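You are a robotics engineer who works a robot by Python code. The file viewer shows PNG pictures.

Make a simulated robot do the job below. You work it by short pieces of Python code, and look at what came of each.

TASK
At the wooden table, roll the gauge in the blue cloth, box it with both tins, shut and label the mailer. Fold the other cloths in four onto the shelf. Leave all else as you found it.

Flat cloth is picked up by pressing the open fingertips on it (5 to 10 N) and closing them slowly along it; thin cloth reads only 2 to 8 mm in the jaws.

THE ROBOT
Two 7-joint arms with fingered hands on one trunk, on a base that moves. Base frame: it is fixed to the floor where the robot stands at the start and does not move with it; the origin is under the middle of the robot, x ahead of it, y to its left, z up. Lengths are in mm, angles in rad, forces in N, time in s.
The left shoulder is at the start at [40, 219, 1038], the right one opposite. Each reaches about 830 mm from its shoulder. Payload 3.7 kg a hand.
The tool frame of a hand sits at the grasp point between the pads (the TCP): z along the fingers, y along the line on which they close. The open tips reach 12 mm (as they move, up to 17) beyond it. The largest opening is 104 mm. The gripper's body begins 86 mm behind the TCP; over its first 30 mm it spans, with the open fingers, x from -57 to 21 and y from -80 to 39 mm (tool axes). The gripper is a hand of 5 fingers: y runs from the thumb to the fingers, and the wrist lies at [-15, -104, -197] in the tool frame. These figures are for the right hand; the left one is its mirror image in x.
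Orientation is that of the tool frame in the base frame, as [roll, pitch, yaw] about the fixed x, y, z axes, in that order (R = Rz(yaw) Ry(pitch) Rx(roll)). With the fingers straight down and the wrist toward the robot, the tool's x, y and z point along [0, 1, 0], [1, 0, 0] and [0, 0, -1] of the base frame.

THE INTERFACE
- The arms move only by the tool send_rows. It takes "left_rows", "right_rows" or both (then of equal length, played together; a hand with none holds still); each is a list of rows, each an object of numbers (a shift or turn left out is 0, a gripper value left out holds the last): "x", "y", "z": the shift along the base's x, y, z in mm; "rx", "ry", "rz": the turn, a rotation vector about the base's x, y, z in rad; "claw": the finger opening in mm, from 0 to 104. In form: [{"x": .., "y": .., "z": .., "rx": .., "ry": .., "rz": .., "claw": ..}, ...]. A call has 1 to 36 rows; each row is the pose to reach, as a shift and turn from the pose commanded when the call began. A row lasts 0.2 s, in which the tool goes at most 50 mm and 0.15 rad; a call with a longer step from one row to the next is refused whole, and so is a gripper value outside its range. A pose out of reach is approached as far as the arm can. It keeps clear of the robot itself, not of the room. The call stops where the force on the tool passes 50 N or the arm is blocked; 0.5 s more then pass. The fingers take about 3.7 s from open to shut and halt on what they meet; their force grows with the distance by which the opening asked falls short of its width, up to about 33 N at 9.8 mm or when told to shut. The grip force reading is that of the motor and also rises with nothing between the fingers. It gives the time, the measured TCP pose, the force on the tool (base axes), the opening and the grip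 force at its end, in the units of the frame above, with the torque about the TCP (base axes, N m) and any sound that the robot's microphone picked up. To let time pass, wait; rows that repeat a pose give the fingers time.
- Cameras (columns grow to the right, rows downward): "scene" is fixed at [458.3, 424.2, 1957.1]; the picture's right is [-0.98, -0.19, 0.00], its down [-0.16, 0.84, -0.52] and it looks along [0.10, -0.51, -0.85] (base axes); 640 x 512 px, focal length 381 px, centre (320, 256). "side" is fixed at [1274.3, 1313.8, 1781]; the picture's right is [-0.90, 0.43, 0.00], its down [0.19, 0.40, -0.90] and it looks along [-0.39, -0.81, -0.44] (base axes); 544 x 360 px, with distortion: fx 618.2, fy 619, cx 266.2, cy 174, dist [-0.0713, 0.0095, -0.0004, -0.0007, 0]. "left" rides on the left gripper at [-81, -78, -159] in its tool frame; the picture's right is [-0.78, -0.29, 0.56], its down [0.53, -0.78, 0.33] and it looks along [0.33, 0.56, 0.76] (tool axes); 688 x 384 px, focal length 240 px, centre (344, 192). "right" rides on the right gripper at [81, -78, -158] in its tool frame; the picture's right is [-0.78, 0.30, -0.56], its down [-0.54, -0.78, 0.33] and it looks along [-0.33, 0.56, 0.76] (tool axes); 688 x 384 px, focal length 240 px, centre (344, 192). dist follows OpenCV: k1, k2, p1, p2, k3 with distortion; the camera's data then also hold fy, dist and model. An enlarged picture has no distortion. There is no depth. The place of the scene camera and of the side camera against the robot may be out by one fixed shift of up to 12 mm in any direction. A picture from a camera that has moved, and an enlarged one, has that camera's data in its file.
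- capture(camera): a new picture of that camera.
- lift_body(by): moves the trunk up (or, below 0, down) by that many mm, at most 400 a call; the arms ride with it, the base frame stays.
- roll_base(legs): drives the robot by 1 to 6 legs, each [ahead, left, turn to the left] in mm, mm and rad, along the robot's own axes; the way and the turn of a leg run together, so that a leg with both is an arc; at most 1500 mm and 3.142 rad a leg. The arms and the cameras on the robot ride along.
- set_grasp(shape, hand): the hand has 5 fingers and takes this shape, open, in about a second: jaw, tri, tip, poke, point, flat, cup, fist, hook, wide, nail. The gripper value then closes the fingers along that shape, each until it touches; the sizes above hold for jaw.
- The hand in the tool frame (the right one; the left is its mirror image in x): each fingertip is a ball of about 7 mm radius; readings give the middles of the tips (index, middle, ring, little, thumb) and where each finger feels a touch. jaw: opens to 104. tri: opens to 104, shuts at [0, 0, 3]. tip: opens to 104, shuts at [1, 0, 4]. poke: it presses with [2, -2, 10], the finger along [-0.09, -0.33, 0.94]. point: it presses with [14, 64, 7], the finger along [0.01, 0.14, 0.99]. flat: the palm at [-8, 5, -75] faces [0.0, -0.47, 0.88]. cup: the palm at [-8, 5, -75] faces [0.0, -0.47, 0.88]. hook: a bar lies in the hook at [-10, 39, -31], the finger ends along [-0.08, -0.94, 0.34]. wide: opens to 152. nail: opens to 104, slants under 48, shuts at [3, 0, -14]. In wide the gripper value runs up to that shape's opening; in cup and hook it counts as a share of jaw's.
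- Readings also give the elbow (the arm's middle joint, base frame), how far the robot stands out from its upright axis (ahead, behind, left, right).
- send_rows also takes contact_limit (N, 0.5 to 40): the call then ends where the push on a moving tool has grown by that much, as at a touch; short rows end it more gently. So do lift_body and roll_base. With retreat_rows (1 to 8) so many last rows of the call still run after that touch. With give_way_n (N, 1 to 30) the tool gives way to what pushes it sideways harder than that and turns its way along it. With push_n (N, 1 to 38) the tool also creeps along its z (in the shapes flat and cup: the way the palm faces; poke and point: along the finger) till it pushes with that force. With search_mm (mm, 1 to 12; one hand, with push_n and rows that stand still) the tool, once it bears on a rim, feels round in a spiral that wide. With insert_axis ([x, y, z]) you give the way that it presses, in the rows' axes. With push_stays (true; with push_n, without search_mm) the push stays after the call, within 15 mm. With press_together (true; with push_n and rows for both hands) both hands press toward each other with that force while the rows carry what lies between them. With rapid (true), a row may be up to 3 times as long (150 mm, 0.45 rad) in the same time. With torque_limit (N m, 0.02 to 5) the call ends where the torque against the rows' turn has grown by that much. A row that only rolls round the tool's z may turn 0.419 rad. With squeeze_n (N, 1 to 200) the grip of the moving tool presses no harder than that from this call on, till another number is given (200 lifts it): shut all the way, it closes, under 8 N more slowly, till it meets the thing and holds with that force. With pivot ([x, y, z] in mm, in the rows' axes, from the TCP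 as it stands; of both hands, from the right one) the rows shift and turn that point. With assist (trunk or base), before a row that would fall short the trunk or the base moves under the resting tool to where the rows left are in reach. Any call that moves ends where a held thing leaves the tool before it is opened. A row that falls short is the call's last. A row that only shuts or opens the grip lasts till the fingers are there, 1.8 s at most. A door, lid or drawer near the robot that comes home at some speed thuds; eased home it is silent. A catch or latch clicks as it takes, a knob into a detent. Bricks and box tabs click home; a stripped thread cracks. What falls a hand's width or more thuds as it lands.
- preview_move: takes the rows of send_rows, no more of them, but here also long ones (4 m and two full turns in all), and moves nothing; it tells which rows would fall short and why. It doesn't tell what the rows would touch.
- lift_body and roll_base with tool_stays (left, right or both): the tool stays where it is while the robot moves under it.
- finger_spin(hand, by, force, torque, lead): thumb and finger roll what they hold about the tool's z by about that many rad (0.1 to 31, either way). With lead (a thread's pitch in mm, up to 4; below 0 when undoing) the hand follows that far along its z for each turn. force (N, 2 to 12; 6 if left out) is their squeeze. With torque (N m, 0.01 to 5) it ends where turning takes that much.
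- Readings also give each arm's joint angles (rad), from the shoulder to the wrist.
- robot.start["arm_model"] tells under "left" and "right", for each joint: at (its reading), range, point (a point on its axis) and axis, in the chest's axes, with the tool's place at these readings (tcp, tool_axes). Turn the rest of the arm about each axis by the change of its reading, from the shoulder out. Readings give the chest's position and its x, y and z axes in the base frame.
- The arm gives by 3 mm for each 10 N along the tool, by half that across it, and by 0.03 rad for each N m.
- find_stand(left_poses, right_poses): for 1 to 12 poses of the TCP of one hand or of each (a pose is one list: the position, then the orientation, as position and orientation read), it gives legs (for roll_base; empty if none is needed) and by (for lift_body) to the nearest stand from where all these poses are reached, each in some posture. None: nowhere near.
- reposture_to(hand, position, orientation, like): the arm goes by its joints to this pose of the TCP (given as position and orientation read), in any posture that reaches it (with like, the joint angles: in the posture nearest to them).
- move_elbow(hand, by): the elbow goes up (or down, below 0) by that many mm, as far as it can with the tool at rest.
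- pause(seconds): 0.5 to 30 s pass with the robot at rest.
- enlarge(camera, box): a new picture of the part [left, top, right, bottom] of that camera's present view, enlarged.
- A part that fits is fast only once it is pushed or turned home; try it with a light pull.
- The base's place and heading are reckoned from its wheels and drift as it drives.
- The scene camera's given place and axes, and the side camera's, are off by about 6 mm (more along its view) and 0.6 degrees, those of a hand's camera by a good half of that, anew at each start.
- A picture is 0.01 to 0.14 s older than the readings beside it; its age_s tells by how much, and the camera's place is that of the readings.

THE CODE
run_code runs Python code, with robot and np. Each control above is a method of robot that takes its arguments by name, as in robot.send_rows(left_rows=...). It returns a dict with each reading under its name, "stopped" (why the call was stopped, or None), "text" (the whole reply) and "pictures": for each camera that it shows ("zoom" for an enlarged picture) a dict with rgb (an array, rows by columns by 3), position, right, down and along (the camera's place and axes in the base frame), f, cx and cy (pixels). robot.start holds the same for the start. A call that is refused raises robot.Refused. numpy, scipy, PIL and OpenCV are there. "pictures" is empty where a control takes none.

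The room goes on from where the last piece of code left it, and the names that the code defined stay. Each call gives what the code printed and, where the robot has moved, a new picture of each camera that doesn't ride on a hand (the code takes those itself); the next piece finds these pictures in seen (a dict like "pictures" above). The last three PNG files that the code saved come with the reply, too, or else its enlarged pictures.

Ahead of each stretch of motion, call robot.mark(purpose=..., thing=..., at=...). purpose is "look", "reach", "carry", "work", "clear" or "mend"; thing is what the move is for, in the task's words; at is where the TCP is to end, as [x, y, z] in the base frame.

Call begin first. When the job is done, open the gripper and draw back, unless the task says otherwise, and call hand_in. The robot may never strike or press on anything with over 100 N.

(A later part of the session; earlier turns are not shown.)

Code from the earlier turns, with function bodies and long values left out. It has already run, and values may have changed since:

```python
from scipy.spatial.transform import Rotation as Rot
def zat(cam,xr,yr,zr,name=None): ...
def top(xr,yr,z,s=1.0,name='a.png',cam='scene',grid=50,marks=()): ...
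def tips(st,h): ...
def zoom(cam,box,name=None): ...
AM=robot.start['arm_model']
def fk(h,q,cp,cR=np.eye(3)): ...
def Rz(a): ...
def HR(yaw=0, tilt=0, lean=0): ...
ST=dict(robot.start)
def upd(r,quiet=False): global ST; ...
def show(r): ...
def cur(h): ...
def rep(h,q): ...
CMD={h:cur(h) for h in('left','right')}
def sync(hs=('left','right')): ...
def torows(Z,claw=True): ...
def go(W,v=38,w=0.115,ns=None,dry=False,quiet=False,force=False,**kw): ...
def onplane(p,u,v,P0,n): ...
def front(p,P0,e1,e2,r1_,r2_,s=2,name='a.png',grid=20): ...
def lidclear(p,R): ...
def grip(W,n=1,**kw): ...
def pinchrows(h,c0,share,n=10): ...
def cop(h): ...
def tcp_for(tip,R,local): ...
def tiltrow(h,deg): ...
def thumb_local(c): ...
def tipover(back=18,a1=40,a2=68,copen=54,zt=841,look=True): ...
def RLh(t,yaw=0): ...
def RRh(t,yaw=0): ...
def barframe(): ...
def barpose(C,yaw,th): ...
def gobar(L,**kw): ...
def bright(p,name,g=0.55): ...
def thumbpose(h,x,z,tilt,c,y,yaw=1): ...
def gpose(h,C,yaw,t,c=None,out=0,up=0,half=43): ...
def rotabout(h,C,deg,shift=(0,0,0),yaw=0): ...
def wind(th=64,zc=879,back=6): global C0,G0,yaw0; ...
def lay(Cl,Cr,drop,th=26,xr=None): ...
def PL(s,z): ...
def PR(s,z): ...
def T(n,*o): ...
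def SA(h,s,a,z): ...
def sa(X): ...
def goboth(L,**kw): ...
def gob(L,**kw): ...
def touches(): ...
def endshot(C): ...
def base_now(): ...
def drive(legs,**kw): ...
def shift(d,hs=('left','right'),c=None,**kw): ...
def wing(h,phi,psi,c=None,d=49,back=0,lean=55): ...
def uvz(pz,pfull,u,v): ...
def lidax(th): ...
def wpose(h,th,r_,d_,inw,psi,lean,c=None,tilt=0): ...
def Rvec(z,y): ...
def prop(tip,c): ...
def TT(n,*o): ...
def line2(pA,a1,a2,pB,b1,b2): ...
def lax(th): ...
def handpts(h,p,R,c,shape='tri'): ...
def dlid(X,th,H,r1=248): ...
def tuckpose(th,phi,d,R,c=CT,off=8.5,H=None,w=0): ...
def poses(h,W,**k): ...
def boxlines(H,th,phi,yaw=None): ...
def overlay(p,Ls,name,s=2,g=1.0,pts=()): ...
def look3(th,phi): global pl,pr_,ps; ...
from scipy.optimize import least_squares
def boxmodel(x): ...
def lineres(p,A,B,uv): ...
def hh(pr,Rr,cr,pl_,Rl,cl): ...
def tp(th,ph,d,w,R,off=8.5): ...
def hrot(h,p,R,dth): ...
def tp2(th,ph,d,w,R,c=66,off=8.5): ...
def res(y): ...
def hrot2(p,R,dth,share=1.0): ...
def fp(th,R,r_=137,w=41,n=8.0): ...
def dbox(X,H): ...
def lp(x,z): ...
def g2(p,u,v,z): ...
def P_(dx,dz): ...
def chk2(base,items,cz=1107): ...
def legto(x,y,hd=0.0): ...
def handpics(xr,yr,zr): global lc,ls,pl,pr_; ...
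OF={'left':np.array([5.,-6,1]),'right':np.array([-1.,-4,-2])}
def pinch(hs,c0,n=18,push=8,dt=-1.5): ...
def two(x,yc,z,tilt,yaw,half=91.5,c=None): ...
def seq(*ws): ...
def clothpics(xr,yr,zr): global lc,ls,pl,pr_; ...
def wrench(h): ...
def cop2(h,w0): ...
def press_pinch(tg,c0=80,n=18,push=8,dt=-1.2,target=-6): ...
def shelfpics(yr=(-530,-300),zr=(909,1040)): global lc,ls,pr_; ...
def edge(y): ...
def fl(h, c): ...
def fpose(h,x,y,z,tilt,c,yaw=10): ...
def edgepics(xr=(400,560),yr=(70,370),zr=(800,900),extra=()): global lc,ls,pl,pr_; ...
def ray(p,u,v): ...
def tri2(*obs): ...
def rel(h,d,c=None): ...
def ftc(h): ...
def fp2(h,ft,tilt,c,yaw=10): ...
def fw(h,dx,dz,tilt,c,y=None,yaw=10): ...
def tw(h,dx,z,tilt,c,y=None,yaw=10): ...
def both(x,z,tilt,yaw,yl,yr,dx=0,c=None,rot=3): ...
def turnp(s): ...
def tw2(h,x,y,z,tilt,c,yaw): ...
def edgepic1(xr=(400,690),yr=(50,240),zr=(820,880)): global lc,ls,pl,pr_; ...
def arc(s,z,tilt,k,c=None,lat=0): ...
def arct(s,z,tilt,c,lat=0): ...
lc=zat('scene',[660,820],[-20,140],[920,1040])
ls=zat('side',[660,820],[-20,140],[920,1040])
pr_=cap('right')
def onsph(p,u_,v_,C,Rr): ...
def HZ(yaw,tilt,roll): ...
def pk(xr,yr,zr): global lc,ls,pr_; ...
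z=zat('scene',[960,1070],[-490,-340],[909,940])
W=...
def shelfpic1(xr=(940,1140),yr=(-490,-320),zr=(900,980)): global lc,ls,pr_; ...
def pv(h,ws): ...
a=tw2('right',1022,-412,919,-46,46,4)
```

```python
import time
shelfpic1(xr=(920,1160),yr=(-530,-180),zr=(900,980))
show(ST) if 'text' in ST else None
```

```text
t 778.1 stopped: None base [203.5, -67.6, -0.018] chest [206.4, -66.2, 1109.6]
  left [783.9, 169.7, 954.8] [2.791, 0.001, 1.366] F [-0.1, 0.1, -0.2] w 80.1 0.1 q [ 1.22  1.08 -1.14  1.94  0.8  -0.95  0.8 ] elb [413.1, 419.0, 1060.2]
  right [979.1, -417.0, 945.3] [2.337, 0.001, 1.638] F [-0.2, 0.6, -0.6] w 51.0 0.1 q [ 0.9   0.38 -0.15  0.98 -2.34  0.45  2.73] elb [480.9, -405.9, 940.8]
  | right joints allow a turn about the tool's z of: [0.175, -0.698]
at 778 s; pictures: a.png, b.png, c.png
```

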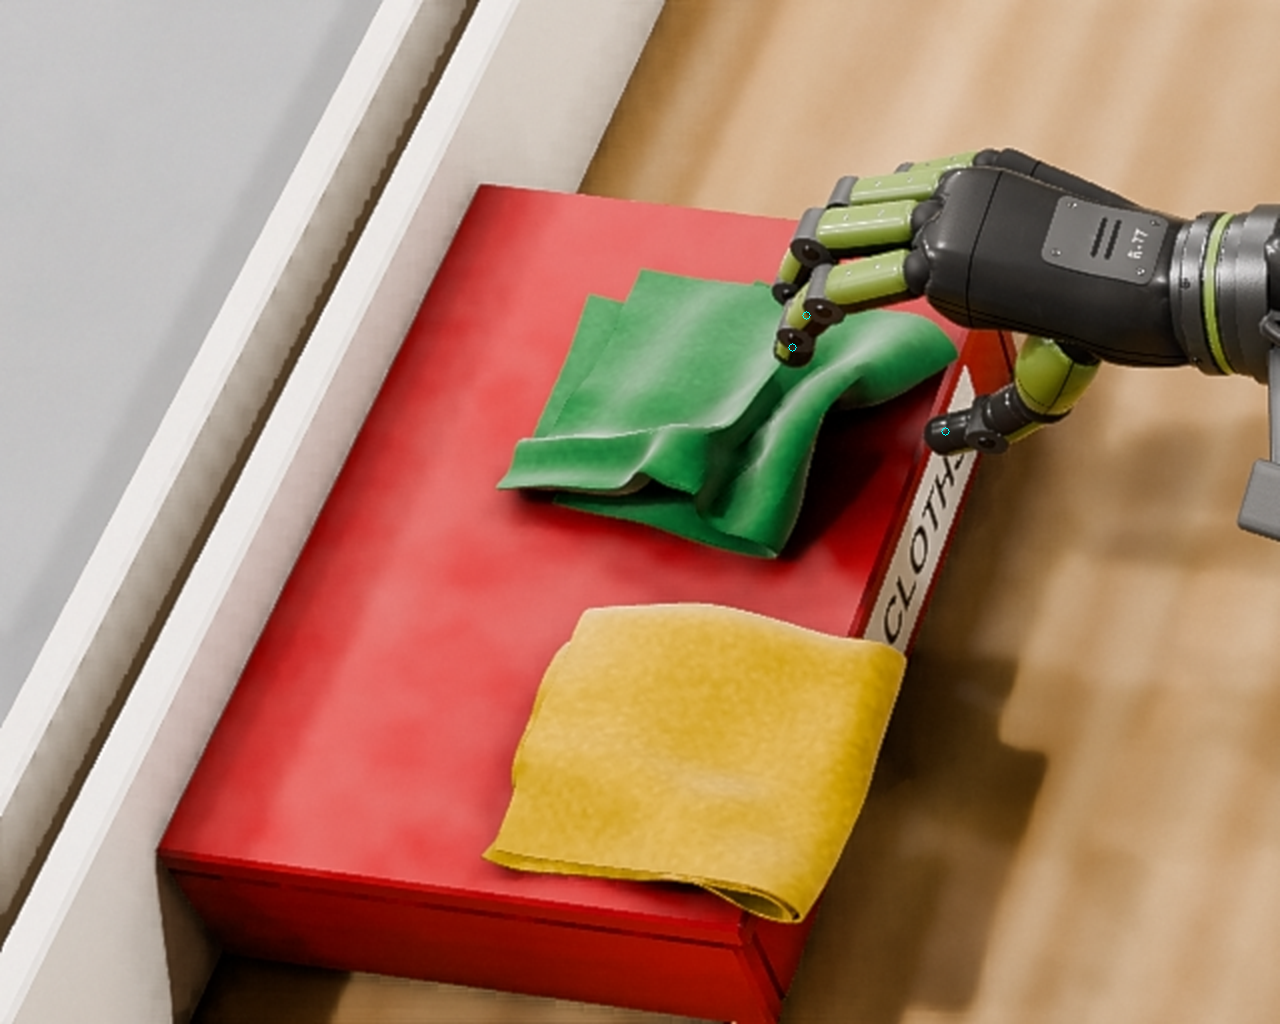

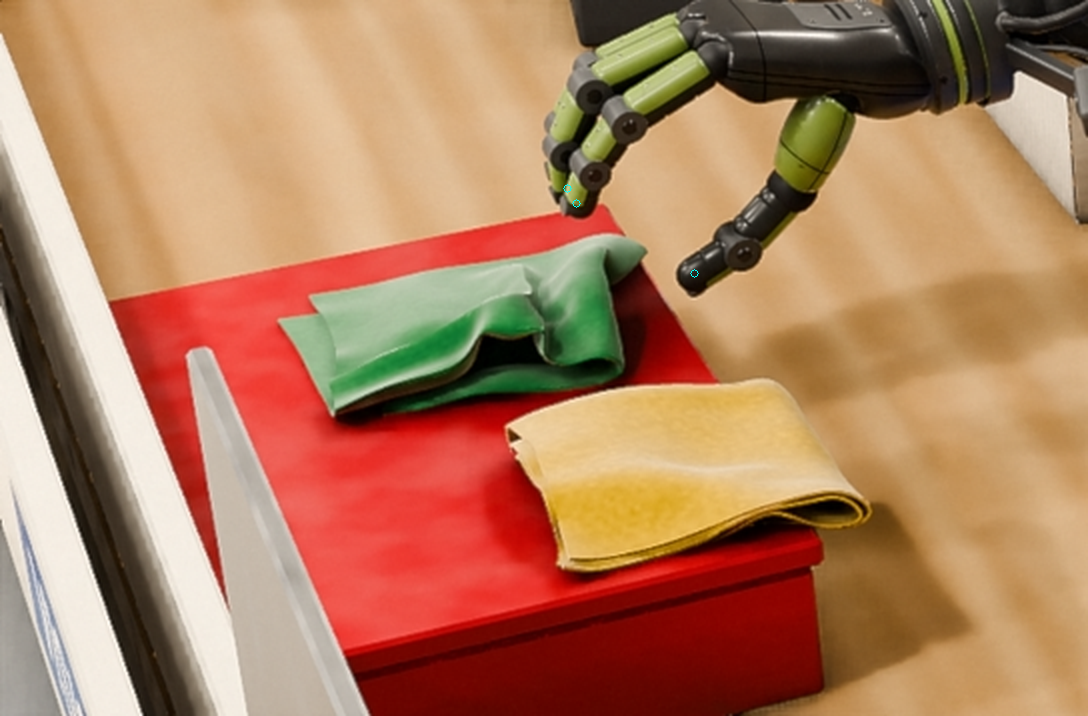

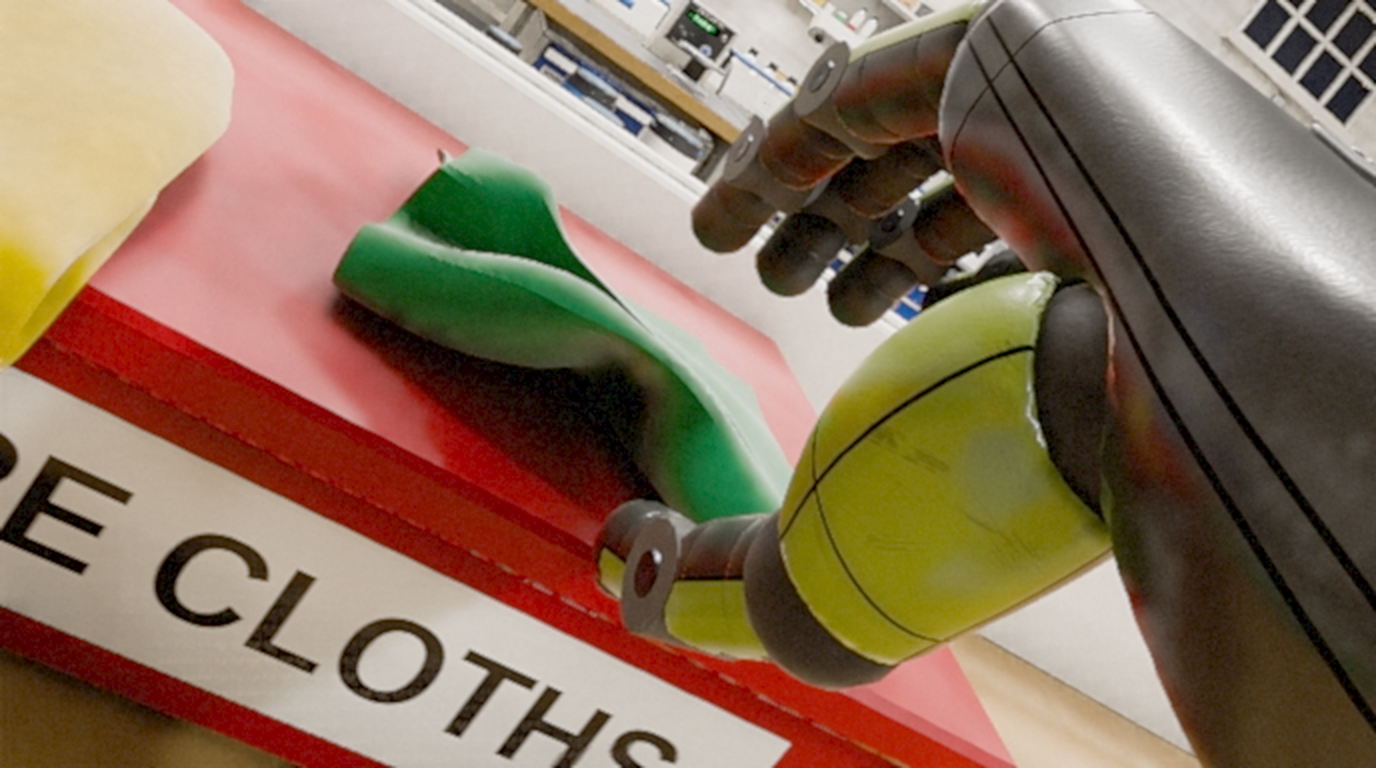

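```python
lc=zat('scene',(970,1140),(-490,-340),(909,940));overlay(lc,[],'a.png',g=0.8)
ls=zat('side',(970,1140),(-490,-340),(909,940));overlay(ls,[],'b.png',g=0.8)
p=top((420,1220),(-560,420),840,s=1.2,name='c.png')
```

```text
at 778 s; pictures: a.png, b.png, c.png
```

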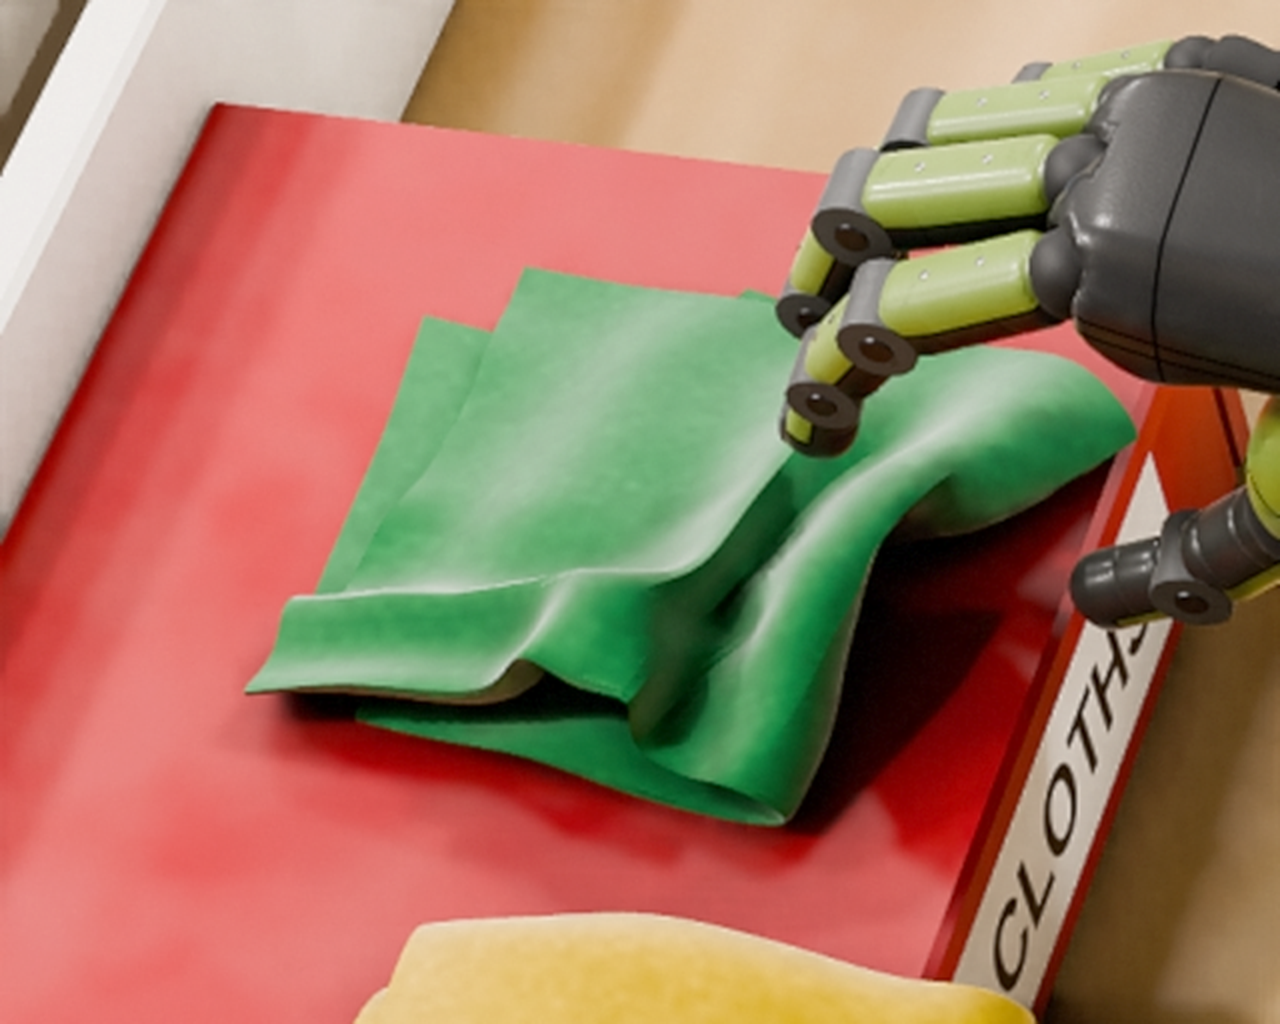

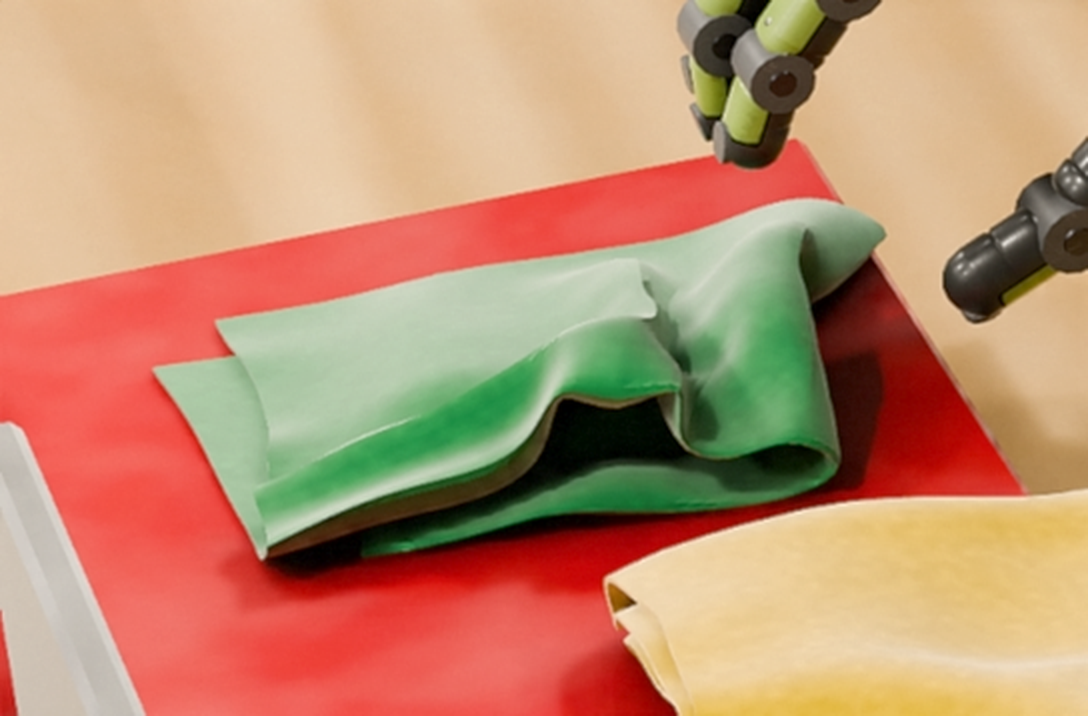

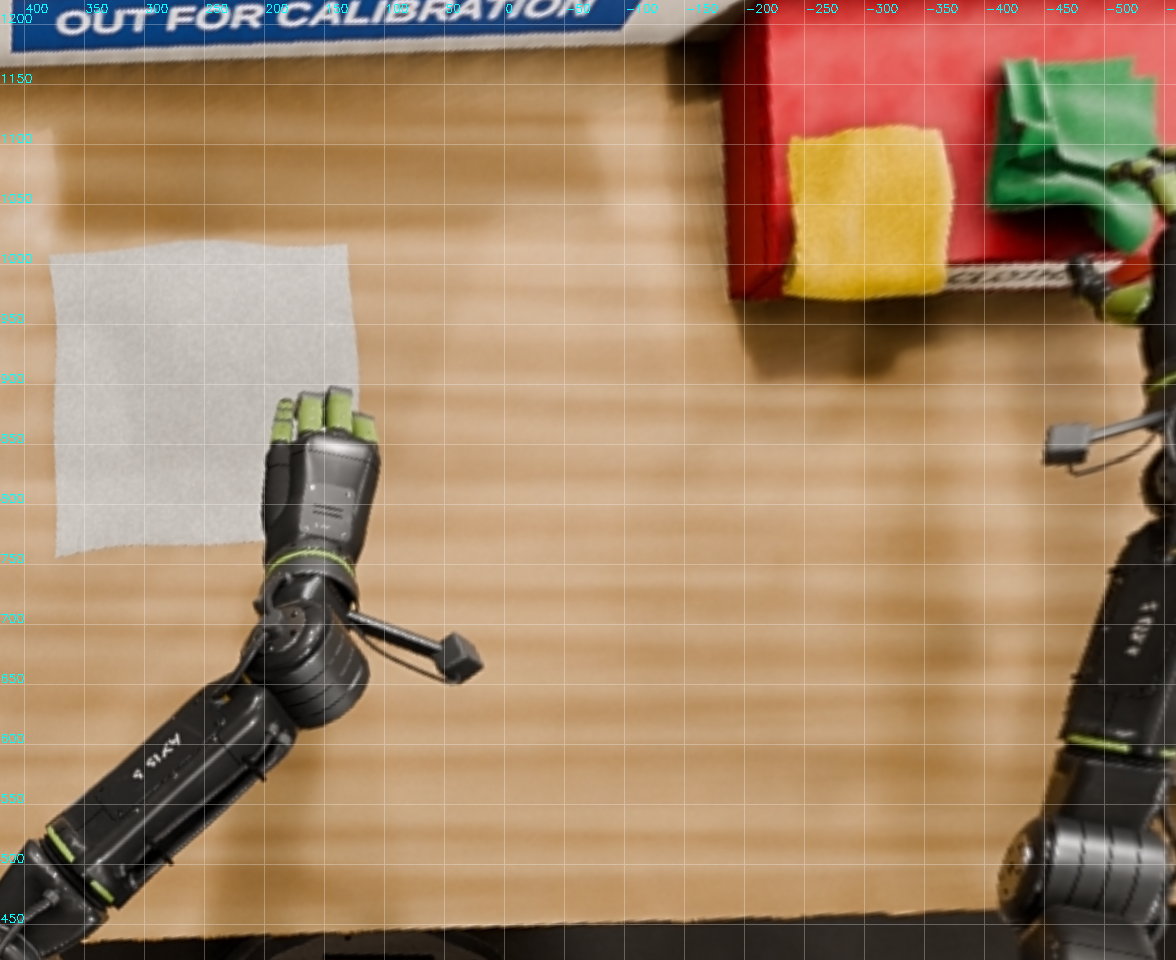

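```python
robot.mark(purpose='mend',thing='green cloth',at=[1036,-415,935])
r=drive(legto(262,-122,0.0),tool_stays='right')
print(tips(ST,'right')[[0,1,4]].round(1))
shelfpic1(xr=(940,1140),yr=(-490,-320),zr=(900,980))
```

```text
t 781.7 stopped: stopped in leg 1: the robot was blocked (the scanner: something stands in an arm's way); the commanded pose is now the measured one base [240.8, -99.0, -0.01] chest [242.2, -97.3, 1109.7]
  left [817.7, 144.0, 954.3] [2.791, 0.003, 1.374] F [0.1, -0.1, -0.2] w 80.1 0.1 q [ 1.22  1.07 -1.14  1.93  0.8  -0.95  0.79] elb [444.0, 388.9, 1060.1]
  right [981.0, -417.6, 945.2] [2.337, 0.0, 1.637] F [0.3, 0.6, -0.5] w 51.0 0.1 q [ 0.74  0.33 -0.04  1.27 -2.59  0.57  2.91] elb [493.2, -420.9, 901.1]
  | stops so far: 1
  | stopped in leg 1: the robot was blocked (the scanner: something stands in an arm's way); the commanded pose is now the measured one
[[1006.7 -409.9  966.2]
 [1007.  -426.7  965.8]
 [ 959.6 -418.8  918.8]]
at 782 s; pictures: scene, side, a.png, b.png, c.png
```

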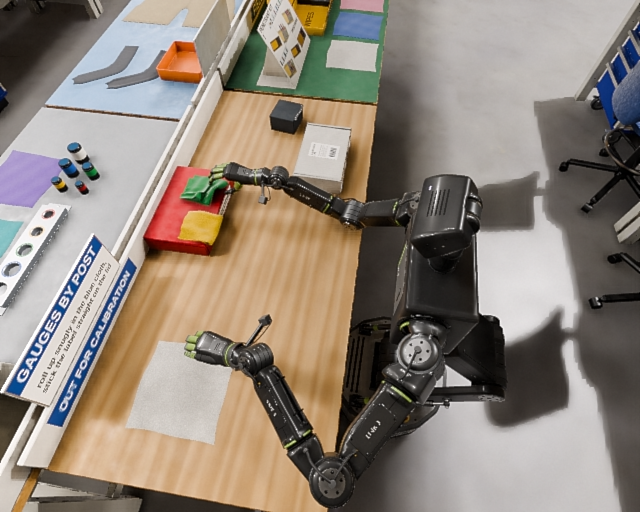

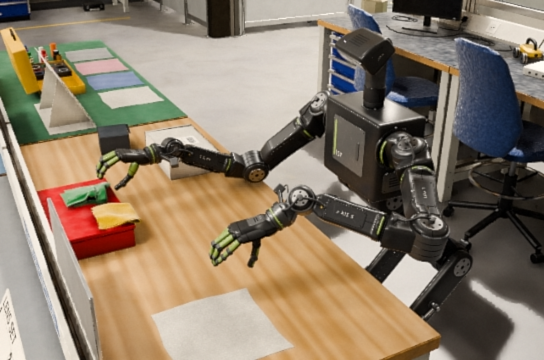

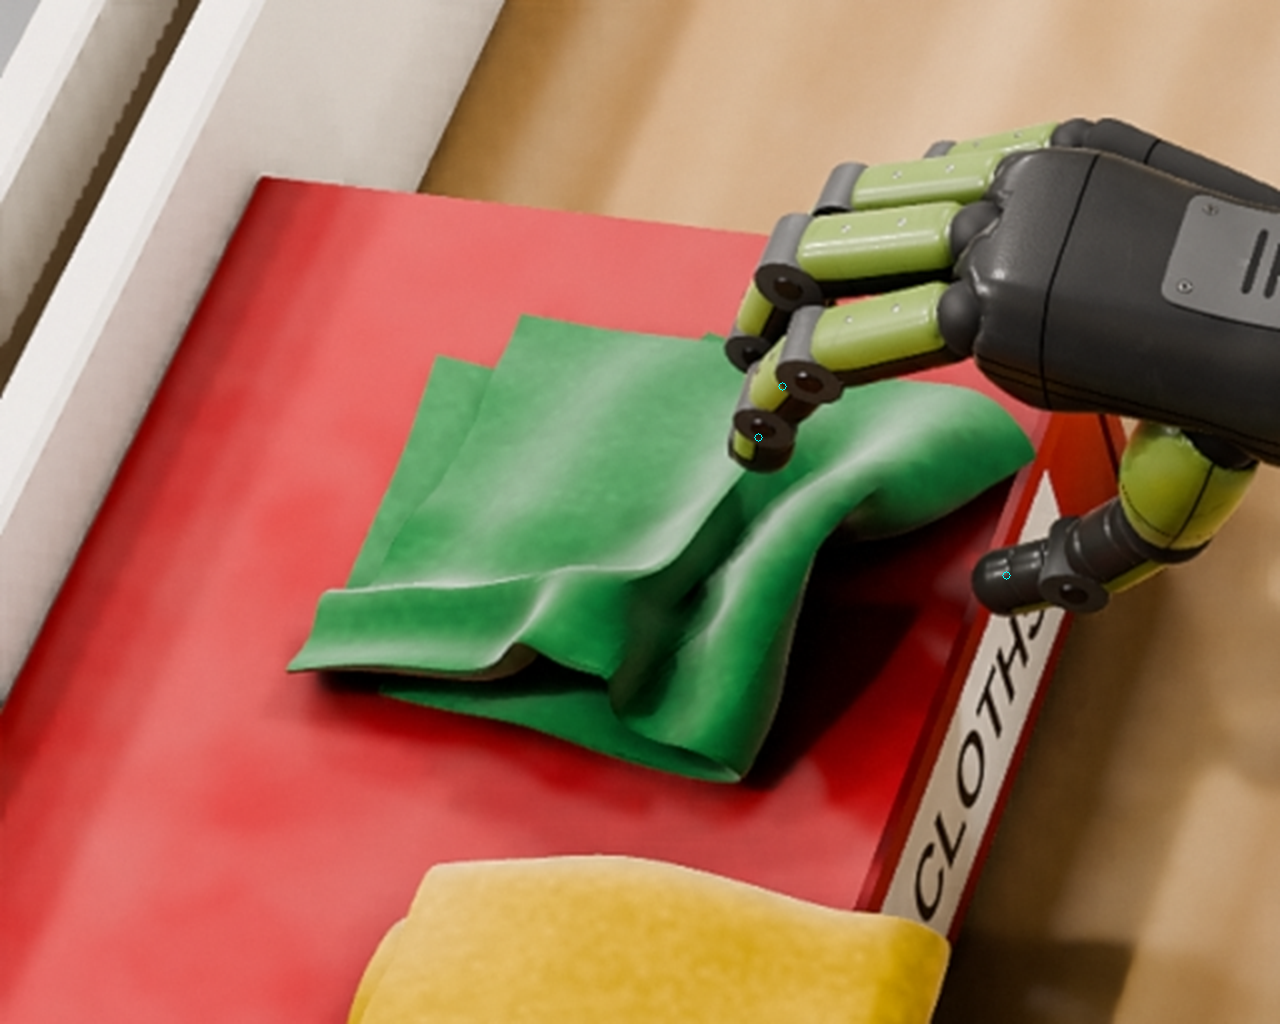

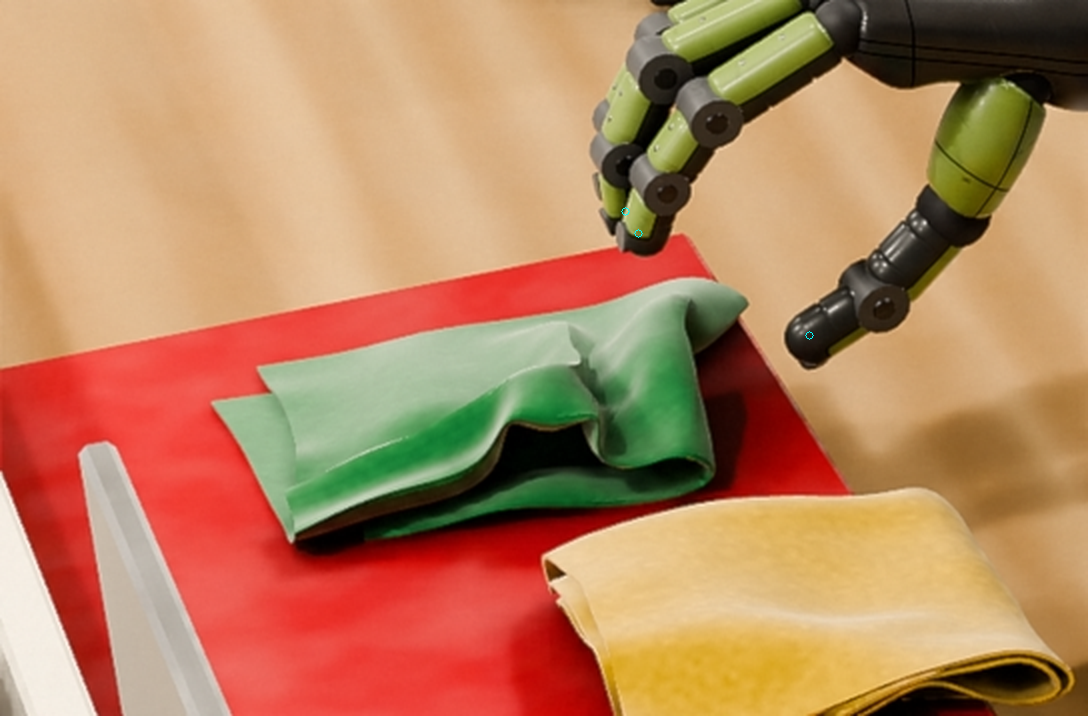

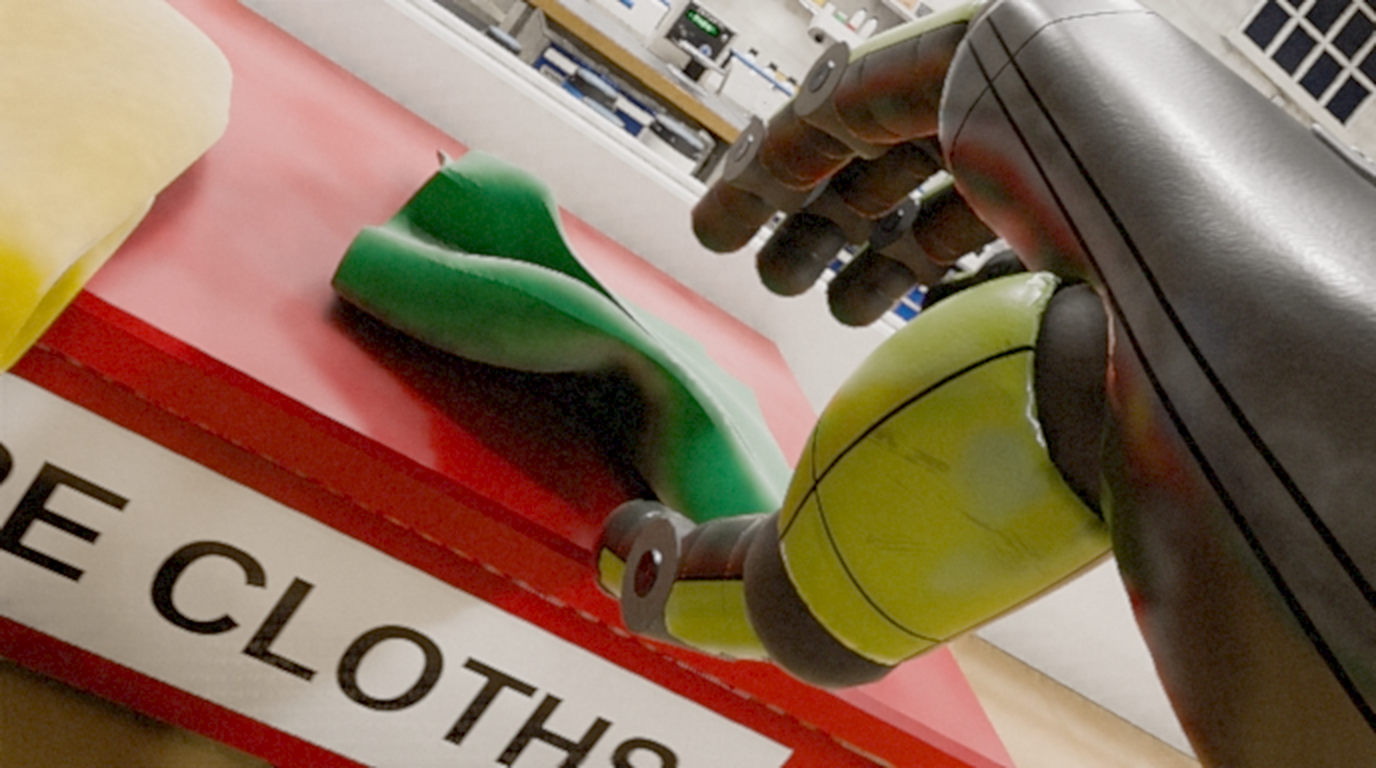

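```python
print(np.round(AM['right']['range'],2).T)
b=base_now();cp=np.array(ST['chest position']);cR=Rz(np.degrees(b[2]))
p,R=cur('right');q=np.array(ST['right_joint angles'])
t,Rt,pts,_=fk('right',q,cp,cR);print(t.round(1),p,np.array(pts).round())
def swivel(h,p,R,q0,steps,dq=0.1):
    q=q0.copy();out=[];prev=None
    def f(q):
        t,Rt,pts,_=fk(h,q,cp,cR);return np.r_[t-p,200*Rot.from_matrix(Rt@R.T).as_rotvec()]
    for k in range(abs(steps)):
        J=np.array([(f(q+1e-4*e)-f(q))/1e-4 for e in np.eye(7)]).T
        n=np.linalg.svd(J)[2][-1]
        if prev is None: n=n*np.sign(n[2])*np.sign(steps)
        elif n@prev<0: n=-n
        prev=n;q=q+dq*n
        for _ in range(3):
            J=np.array([(f(q+1e-4*e)-f(q))/1e-4 for e in np.eye(7)]).T;q=q-np.linalg.pinv(J)@f(q)
        if k%4==0: print(k,q.round(2),fk(h,q,cp,cR)[2][3].round())
swivel('right',t,Rt,q,60);print();swivel('right',t,Rt,q,-60)
```

```text
[[-1.15 -0.4  -2.57  0.03 -2.86 -2.01 -3.  ]
 [ 2.97  2.57  2.57  2.51  2.86  2.01  3.  ]]
[ 980.2 -415.9  949.3] [ 981.  -417.6  945.2] [[ 280. -247. 1111.]
 [ 279. -315. 1111.]
 [ 339. -347. 1044.]
 [ 495. -419.  902.]
 [ 587. -432.  925.]
 [ 767. -445. 1010.]
 [ 821. -441. 1003.]]
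0 [ 0.74  0.29  0.02  1.27 -2.59  0.59  2.84] [ 497. -408.  899.]
4 [ 0.76  0.12  0.25  1.27 -2.61  0.69  2.58] [ 509. -362.  897.]
8 [ 0.82 -0.04  0.5   1.27 -2.67  0.78  2.34] [ 524. -316.  908.]
12 [ 0.92 -0.18  0.75  1.27 -2.75  0.86  2.11] [ 539. -276.  933.]
16 [ 1.05 -0.28  1.02  1.27 -2.84  0.92  1.9 ] [ 554. -247.  967.]
20 [ 1.21 -0.34  1.3   1.27 -2.94  0.96  1.69] [ 567. -230. 1008.]
24 [ 1.37 -0.36  1.58  1.27 -3.04  0.99  1.49] [ 578. -224. 1051.]
28 [ 1.54 -0.34  1.87  1.27 -3.15  0.99  1.28] [ 585. -231. 1095.]
32 [ 1.69 -0.27  2.14  1.27 -3.25  0.98  1.08] [ 589. -250. 1137.]
36 [ 1.82 -0.16  2.41  1.27 -3.36  0.95  0.86] [ 588. -280. 1174.]
40 [ 1.92 -0.02  2.67  1.27 -3.47  0.9   0.64] [ 583. -321. 1202.]
44 [ 1.98  0.14  2.92  1.27 -3.56  0.83  0.41] [ 574. -368. 1217.]
48 [ 1.99  0.32  3.17  1.27 -3.64  0.75  0.17] [ 561. -416. 1217.]
52 [ 1.97  0.48  3.42  1.27 -3.68  0.66 -0.07] [ 546. -460. 1203.]
56 [ 1.9   0.62  3.68  1.27 -3.7   0.57 -0.31] [ 532. -494. 1179.]

0 [ 0.74  0.37 -0.1   1.27 -2.59  0.55  2.98] [ 493. -430.  906.]
4 [ 0.78  0.51 -0.33  1.27 -2.63  0.47  3.26] [ 487. -467.  924.]
8 [ 0.84  0.63 -0.54  1.27 -2.72  0.41  3.55] [ 484. -495.  948.]
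12 [ 0.92  0.71 -0.75  1.27 -2.84  0.37  3.84] [ 484. -515.  972.]
16 [ 1.02  0.77 -0.96  1.27 -2.98  0.34  4.13] [ 486. -528.  996.]
20 [ 1.13  0.82 -1.16  1.27 -3.13  0.33  4.41] [ 488. -536. 1020.]
24 [ 1.25  0.84 -1.37  1.27 -3.28  0.34  4.69] [ 492. -541. 1044.]
28 [ 1.38  0.85 -1.6   1.27 -3.41  0.36  4.97] [ 497. -543. 1069.]
32 [ 1.52  0.84 -1.84  1.27 -3.53  0.39  5.23] [ 503. -540. 1095.]
36 [ 1.66  0.8  -2.09  1.27 -3.61  0.44  5.48] [ 511. -533. 1123.]
40 [ 1.79  0.73 -2.35  1.27 -3.67  0.5   5.73] [ 521. -518. 1152.]
44 [ 1.9   0.62 -2.61  1.27 -3.7   0.58  5.98] [ 533. -493. 1180.]
48 [ 1.97  0.48 -2.87  1.27 -3.68  0.66  6.22] [ 547. -459. 1204.]
52 [ 1.99  0.31 -3.12  1.27 -3.63  0.75  6.46] [ 561. -415. 1217.]
56 [ 1.98  0.14 -3.37  1.27 -3.56  0.84  6.7 ] [ 574. -366. 1217.]
at 782 s; pictures: none, as the robot has not moved
```

```python
q0=np.array(ST['right_joint angles'])
def simj(qa,qb,c=51,n=10):
    for k in range(n+1):
        q=qa+(qb-qa)*k/n;t,Rt,pts,_=fk('right',q,cp,cR)
        th=t+Rt@thumb_local(c);fi=t+Rt@np.array([-28,c/2+7,0]);cam=t+Rt@np.array([81,-78,-158])
        print(k,'thumb',th.round(),'ring',fi.round(),'cam',cam.round(),'elb',pts[3].round())
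def ik2(h,p,R,q0,w=2.0):
    rg=np.array(AM[h]['range'])
    def res(q):
        t,Rt,pts,_=fk(h,q,cp,cR);return np.r_[t-p,200*Rot.from_matrix(Rt@R.T).as_rotvec(),w*(q-q0)]
    s=least_squares(res,np.clip(q0,rg[:,0]+.01,rg[:,1]-.01),bounds=(rg[:,0],rg[:,1]));return s.x,np.linalg.norm(s.fun[:6])
pT=np.array([965,-417,975.]);RT=HR(4,-46)
qT,e=ik2('right',pT,RT,np.array([1.0,0.77,-0.96,1.3,0.2,-0.34,0.9]));print(qT.round(2),e)
simj(q0,qT)
```

```text
[ 1.04  0.84 -0.95  1.38  0.27 -0.41  0.92] 0.0050895757411093465
0 thumb [ 960. -417.  924.] ring [1004. -442.  973.] cam [ 807. -346. 1002.] elb [ 495. -419.  902.]
1 thumb [ 966. -388.  963.] ring [1007. -406. 1018.] cam [ 797. -336. 1017.] elb [ 498. -433.  912.]
2 thumb [ 968. -365.  998.] ring [1003. -379. 1058.] cam [ 789. -329. 1030.] elb [ 499. -446.  922.]
3 thumb [ 967. -350. 1027.] ring [ 996. -363. 1091.] cam [ 784. -324. 1041.] elb [ 500. -459.  933.]
4 thumb [ 966. -344. 1048.] ring [ 991. -358. 1113.] cam [ 782. -321. 1050.] elb [ 499. -472.  943.]
5 thumb [ 966. -346. 1060.] ring [ 988. -362. 1125.] cam [ 782. -320. 1057.] elb [ 498. -484.  954.]
6 thumb [ 967. -355. 1060.] ring [ 990. -374. 1125.] cam [ 785. -321. 1060.] elb [ 496. -496.  965.]
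7 thumb [ 969. -368. 1048.] ring [ 994. -390. 1111.] cam [ 789. -325. 1060.] elb [ 492. -508.  976.]
8 thumb [ 967. -385. 1025.] ring [ 998. -408. 1085.] cam [ 792. -330. 1054.] elb [ 488. -520.  986.]
9 thumb [ 960. -402.  990.] ring [ 997. -427. 1046.] cam [ 794. -338. 1044.] elb [ 482. -531.  997.]
10 thumb [ 944. -418.  949.] ring [ 989. -443.  998.] cam [ 792. -348. 1029.] elb [ 476. -542. 1007.]
at 782 s; pictures: none, as the robot has not moved
```

```python
pT=np.array([975,-417,958.]);RT=HR(4,-46)
qT,e=ik2('right',pT,RT,np.array([1.1,0.8,-1.1,1.3,0.1,-0.34,1.1]));print(qT.round(2),e,fk('right',qT,cp,cR)[2][3].round())
r=upd(robot.reposture_to(hand='right',position=[float(x) for x in pT],orientation=[float(x) for x in Rot.from_matrix(RT).as_euler('xyz')],like=[float(x) for x in qT]))
sync(['right'])
shelfpic1(xr=(940,1140),yr=(-490,-320),zr=(900,980))
```

```text
[ 1.1   0.83 -1.09  1.31  0.13 -0.35  1.12] 0.001318150406055041 [ 484. -539. 1016.]
t 786.4 stopped: None base [240.8, -99.0, -0.01] chest [242.3, -97.8, 1110.4]
  left [817.7, 143.6, 954.3] [2.791, 0.002, 1.375] F [0.1, 0.1, -0.3] w 80.1 0.1 q [ 1.21  1.07 -1.14  1.93  0.8  -0.95  0.8 ] elb [444.0, 388.9, 1060.1]
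  right [974.8, -416.8, 958.1] [2.339, -0.001, 1.639] F [-0.1, 0.5, -0.5] w 51.0 0.1 q [ 1.1   0.83 -1.08  1.32  0.13 -0.36  1.12] elb [481.7, -541.0, 1016.2]
  | stops so far: 1
at 786 s; pictures: scene, side, a.png, b.png, c.png
```

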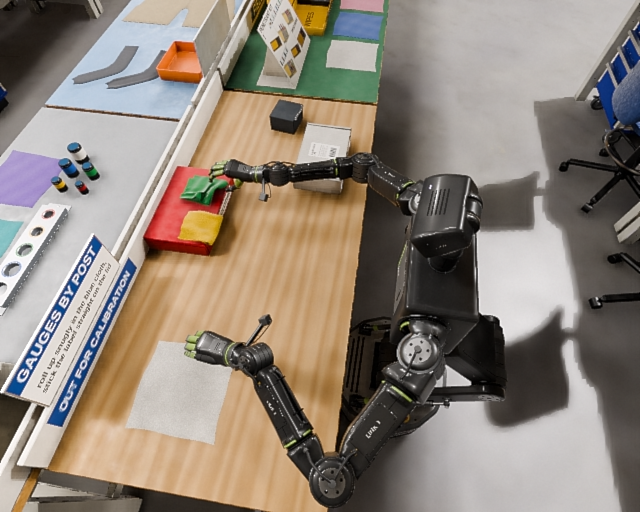

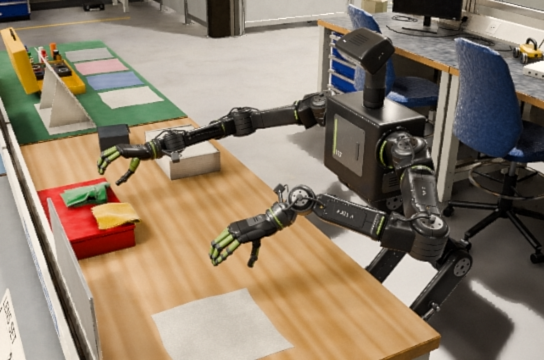

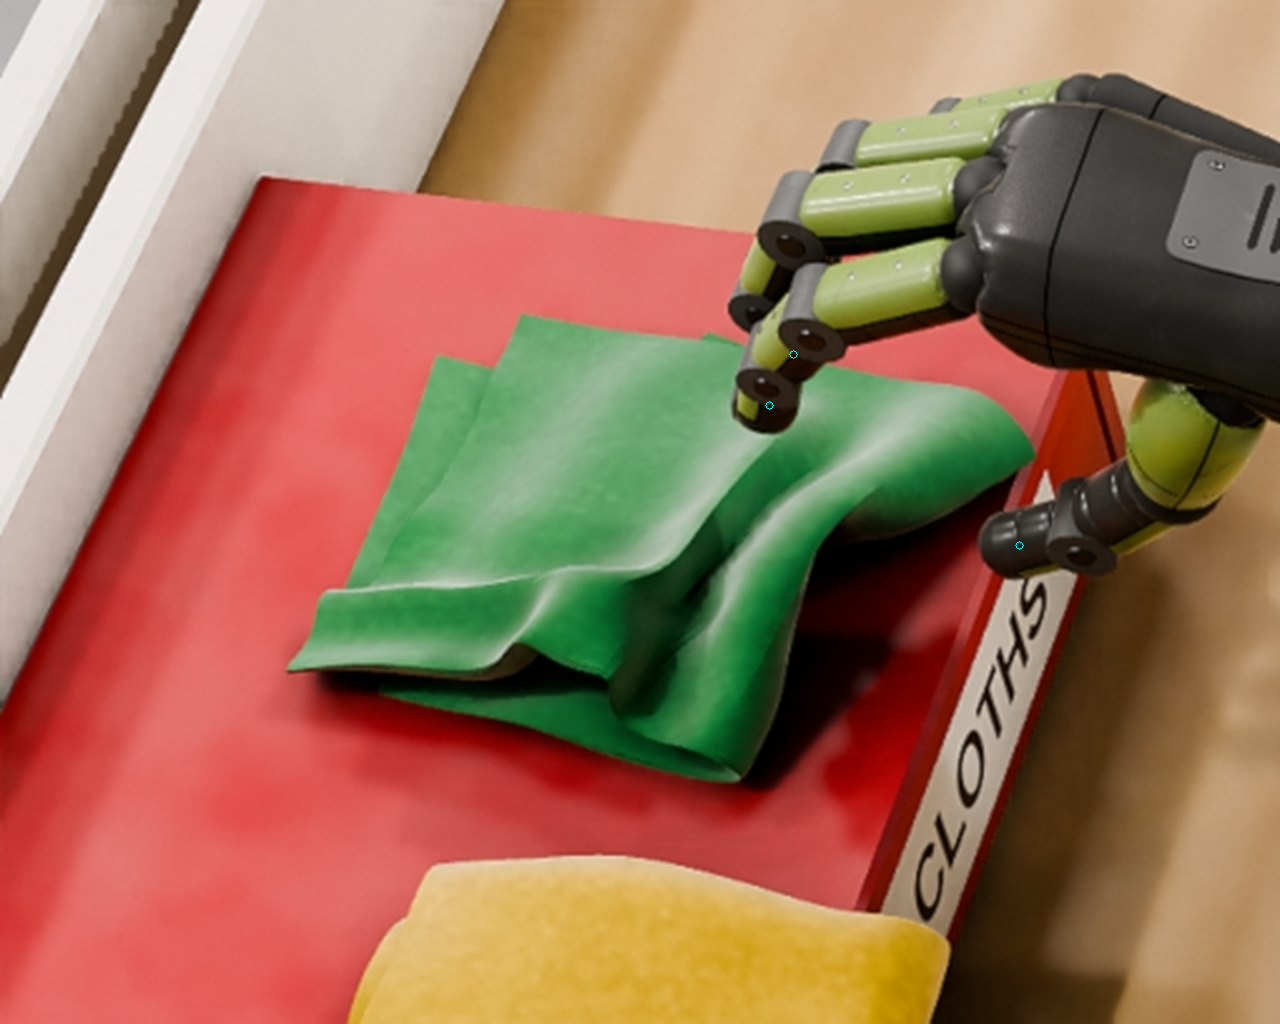

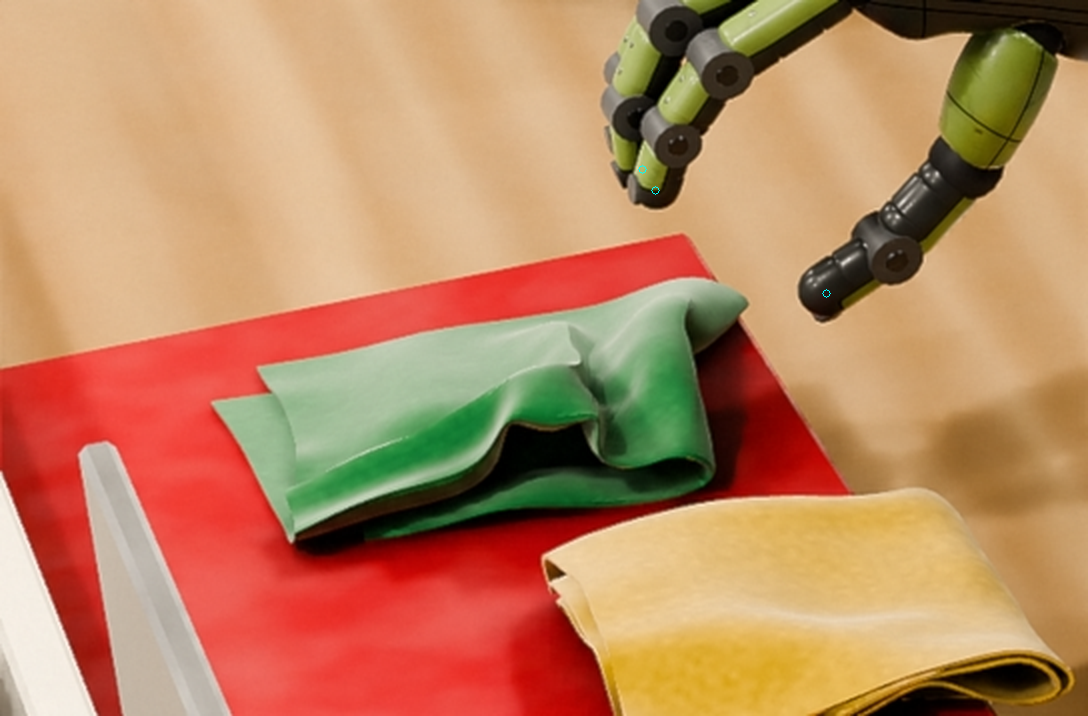

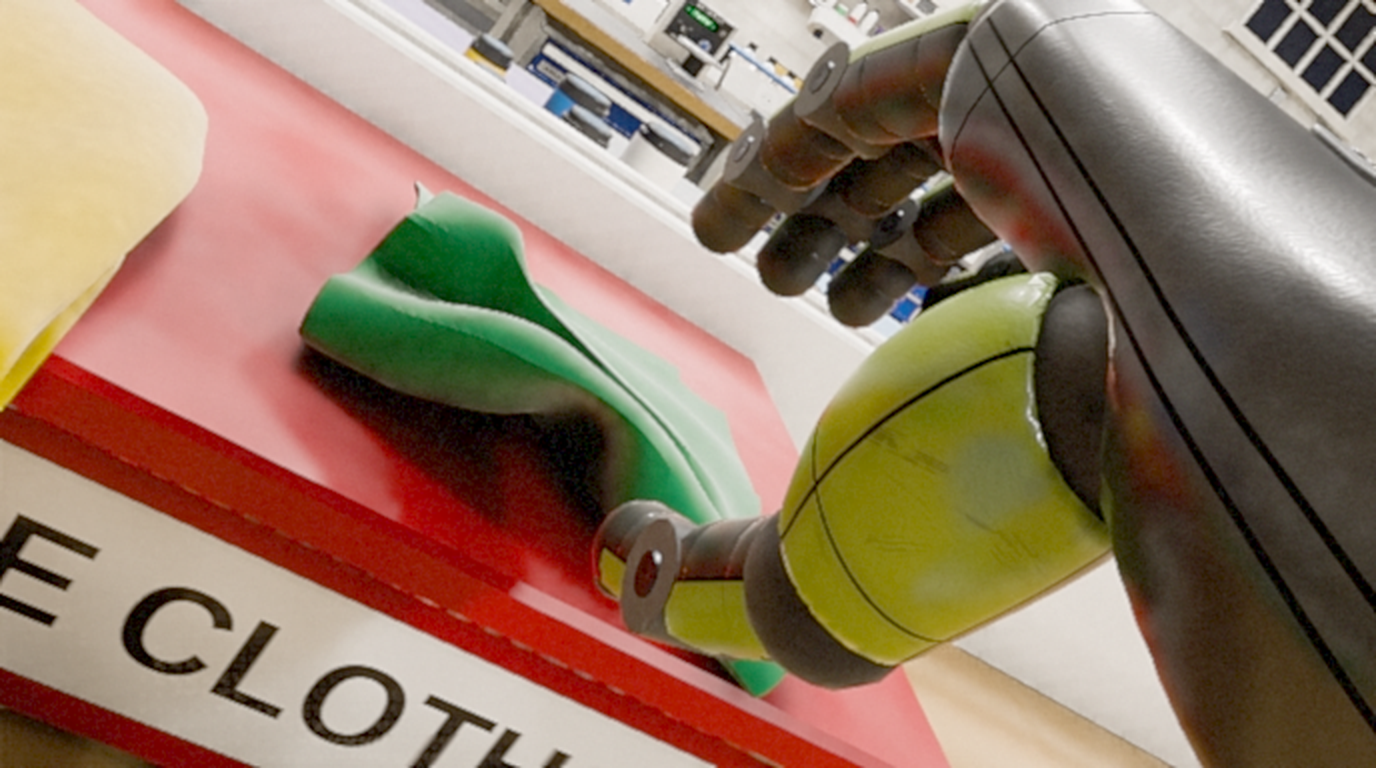

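```python
X,e=tri2((lc,1010,542),(ls,823,290));T=tips(ST,'right')[4];print(X.round(1),e,T.round(1),(T-X).round(1))
OF['right']=np.array([-4.5,-3,-2.5])
# fold lip over the hollow
print(tri2((lc,818,550),(ls,690,345)))
W=[tw2('right',990,-413,921,-46,50,4),tw2('right',1024,-412,919,-46,46,4)]
pv('right',[w[:2] for w in W]+[(np.array([1000,-400,1060.]),HR(4,-35)),(np.array([690,-170,1010.]),HR(8,-25)),(np.array([780,-150,870.]),HR(8,10))])
yel=[fp2('right',np.array([1000,-255,922.]),-40,68,2)[:2],fp2('right',np.array([1050,-500,922.]),-40,68,2)[:2],fp2('right',np.array([1065,-445,922.]),-40,68,2)[:2]]
pv('right',yel)
```

```text
[ 957.6 -412.3  936.9] [0.2, 0.2] [ 953.4 -418.   931.7] [-4.2 -5.7 -5.2]
(array([1001.02, -401.6 ,  934.17]), [2.1, 2.1])
every row is in reach
right fingertips at the last pose, as now bent (base frame): [[811.0, -140.0, 860.0], [813.0, -157.0, 860.0], [816.0, -173.0, 864.0], [822.0, -187.0, 876.0], [747.0, -155.0, 873.0]]
every row is in reach
right fingertips at the last pose, as now bent (base frame): [[1059.0, -437.0, 916.0], [1060.0, -454.0, 916.0], [1059.0, -471.0, 919.0], [1053.0, -486.0, 930.0], [1007.0, -447.0, 874.0]]
at 786 s; pictures: scene, side
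```

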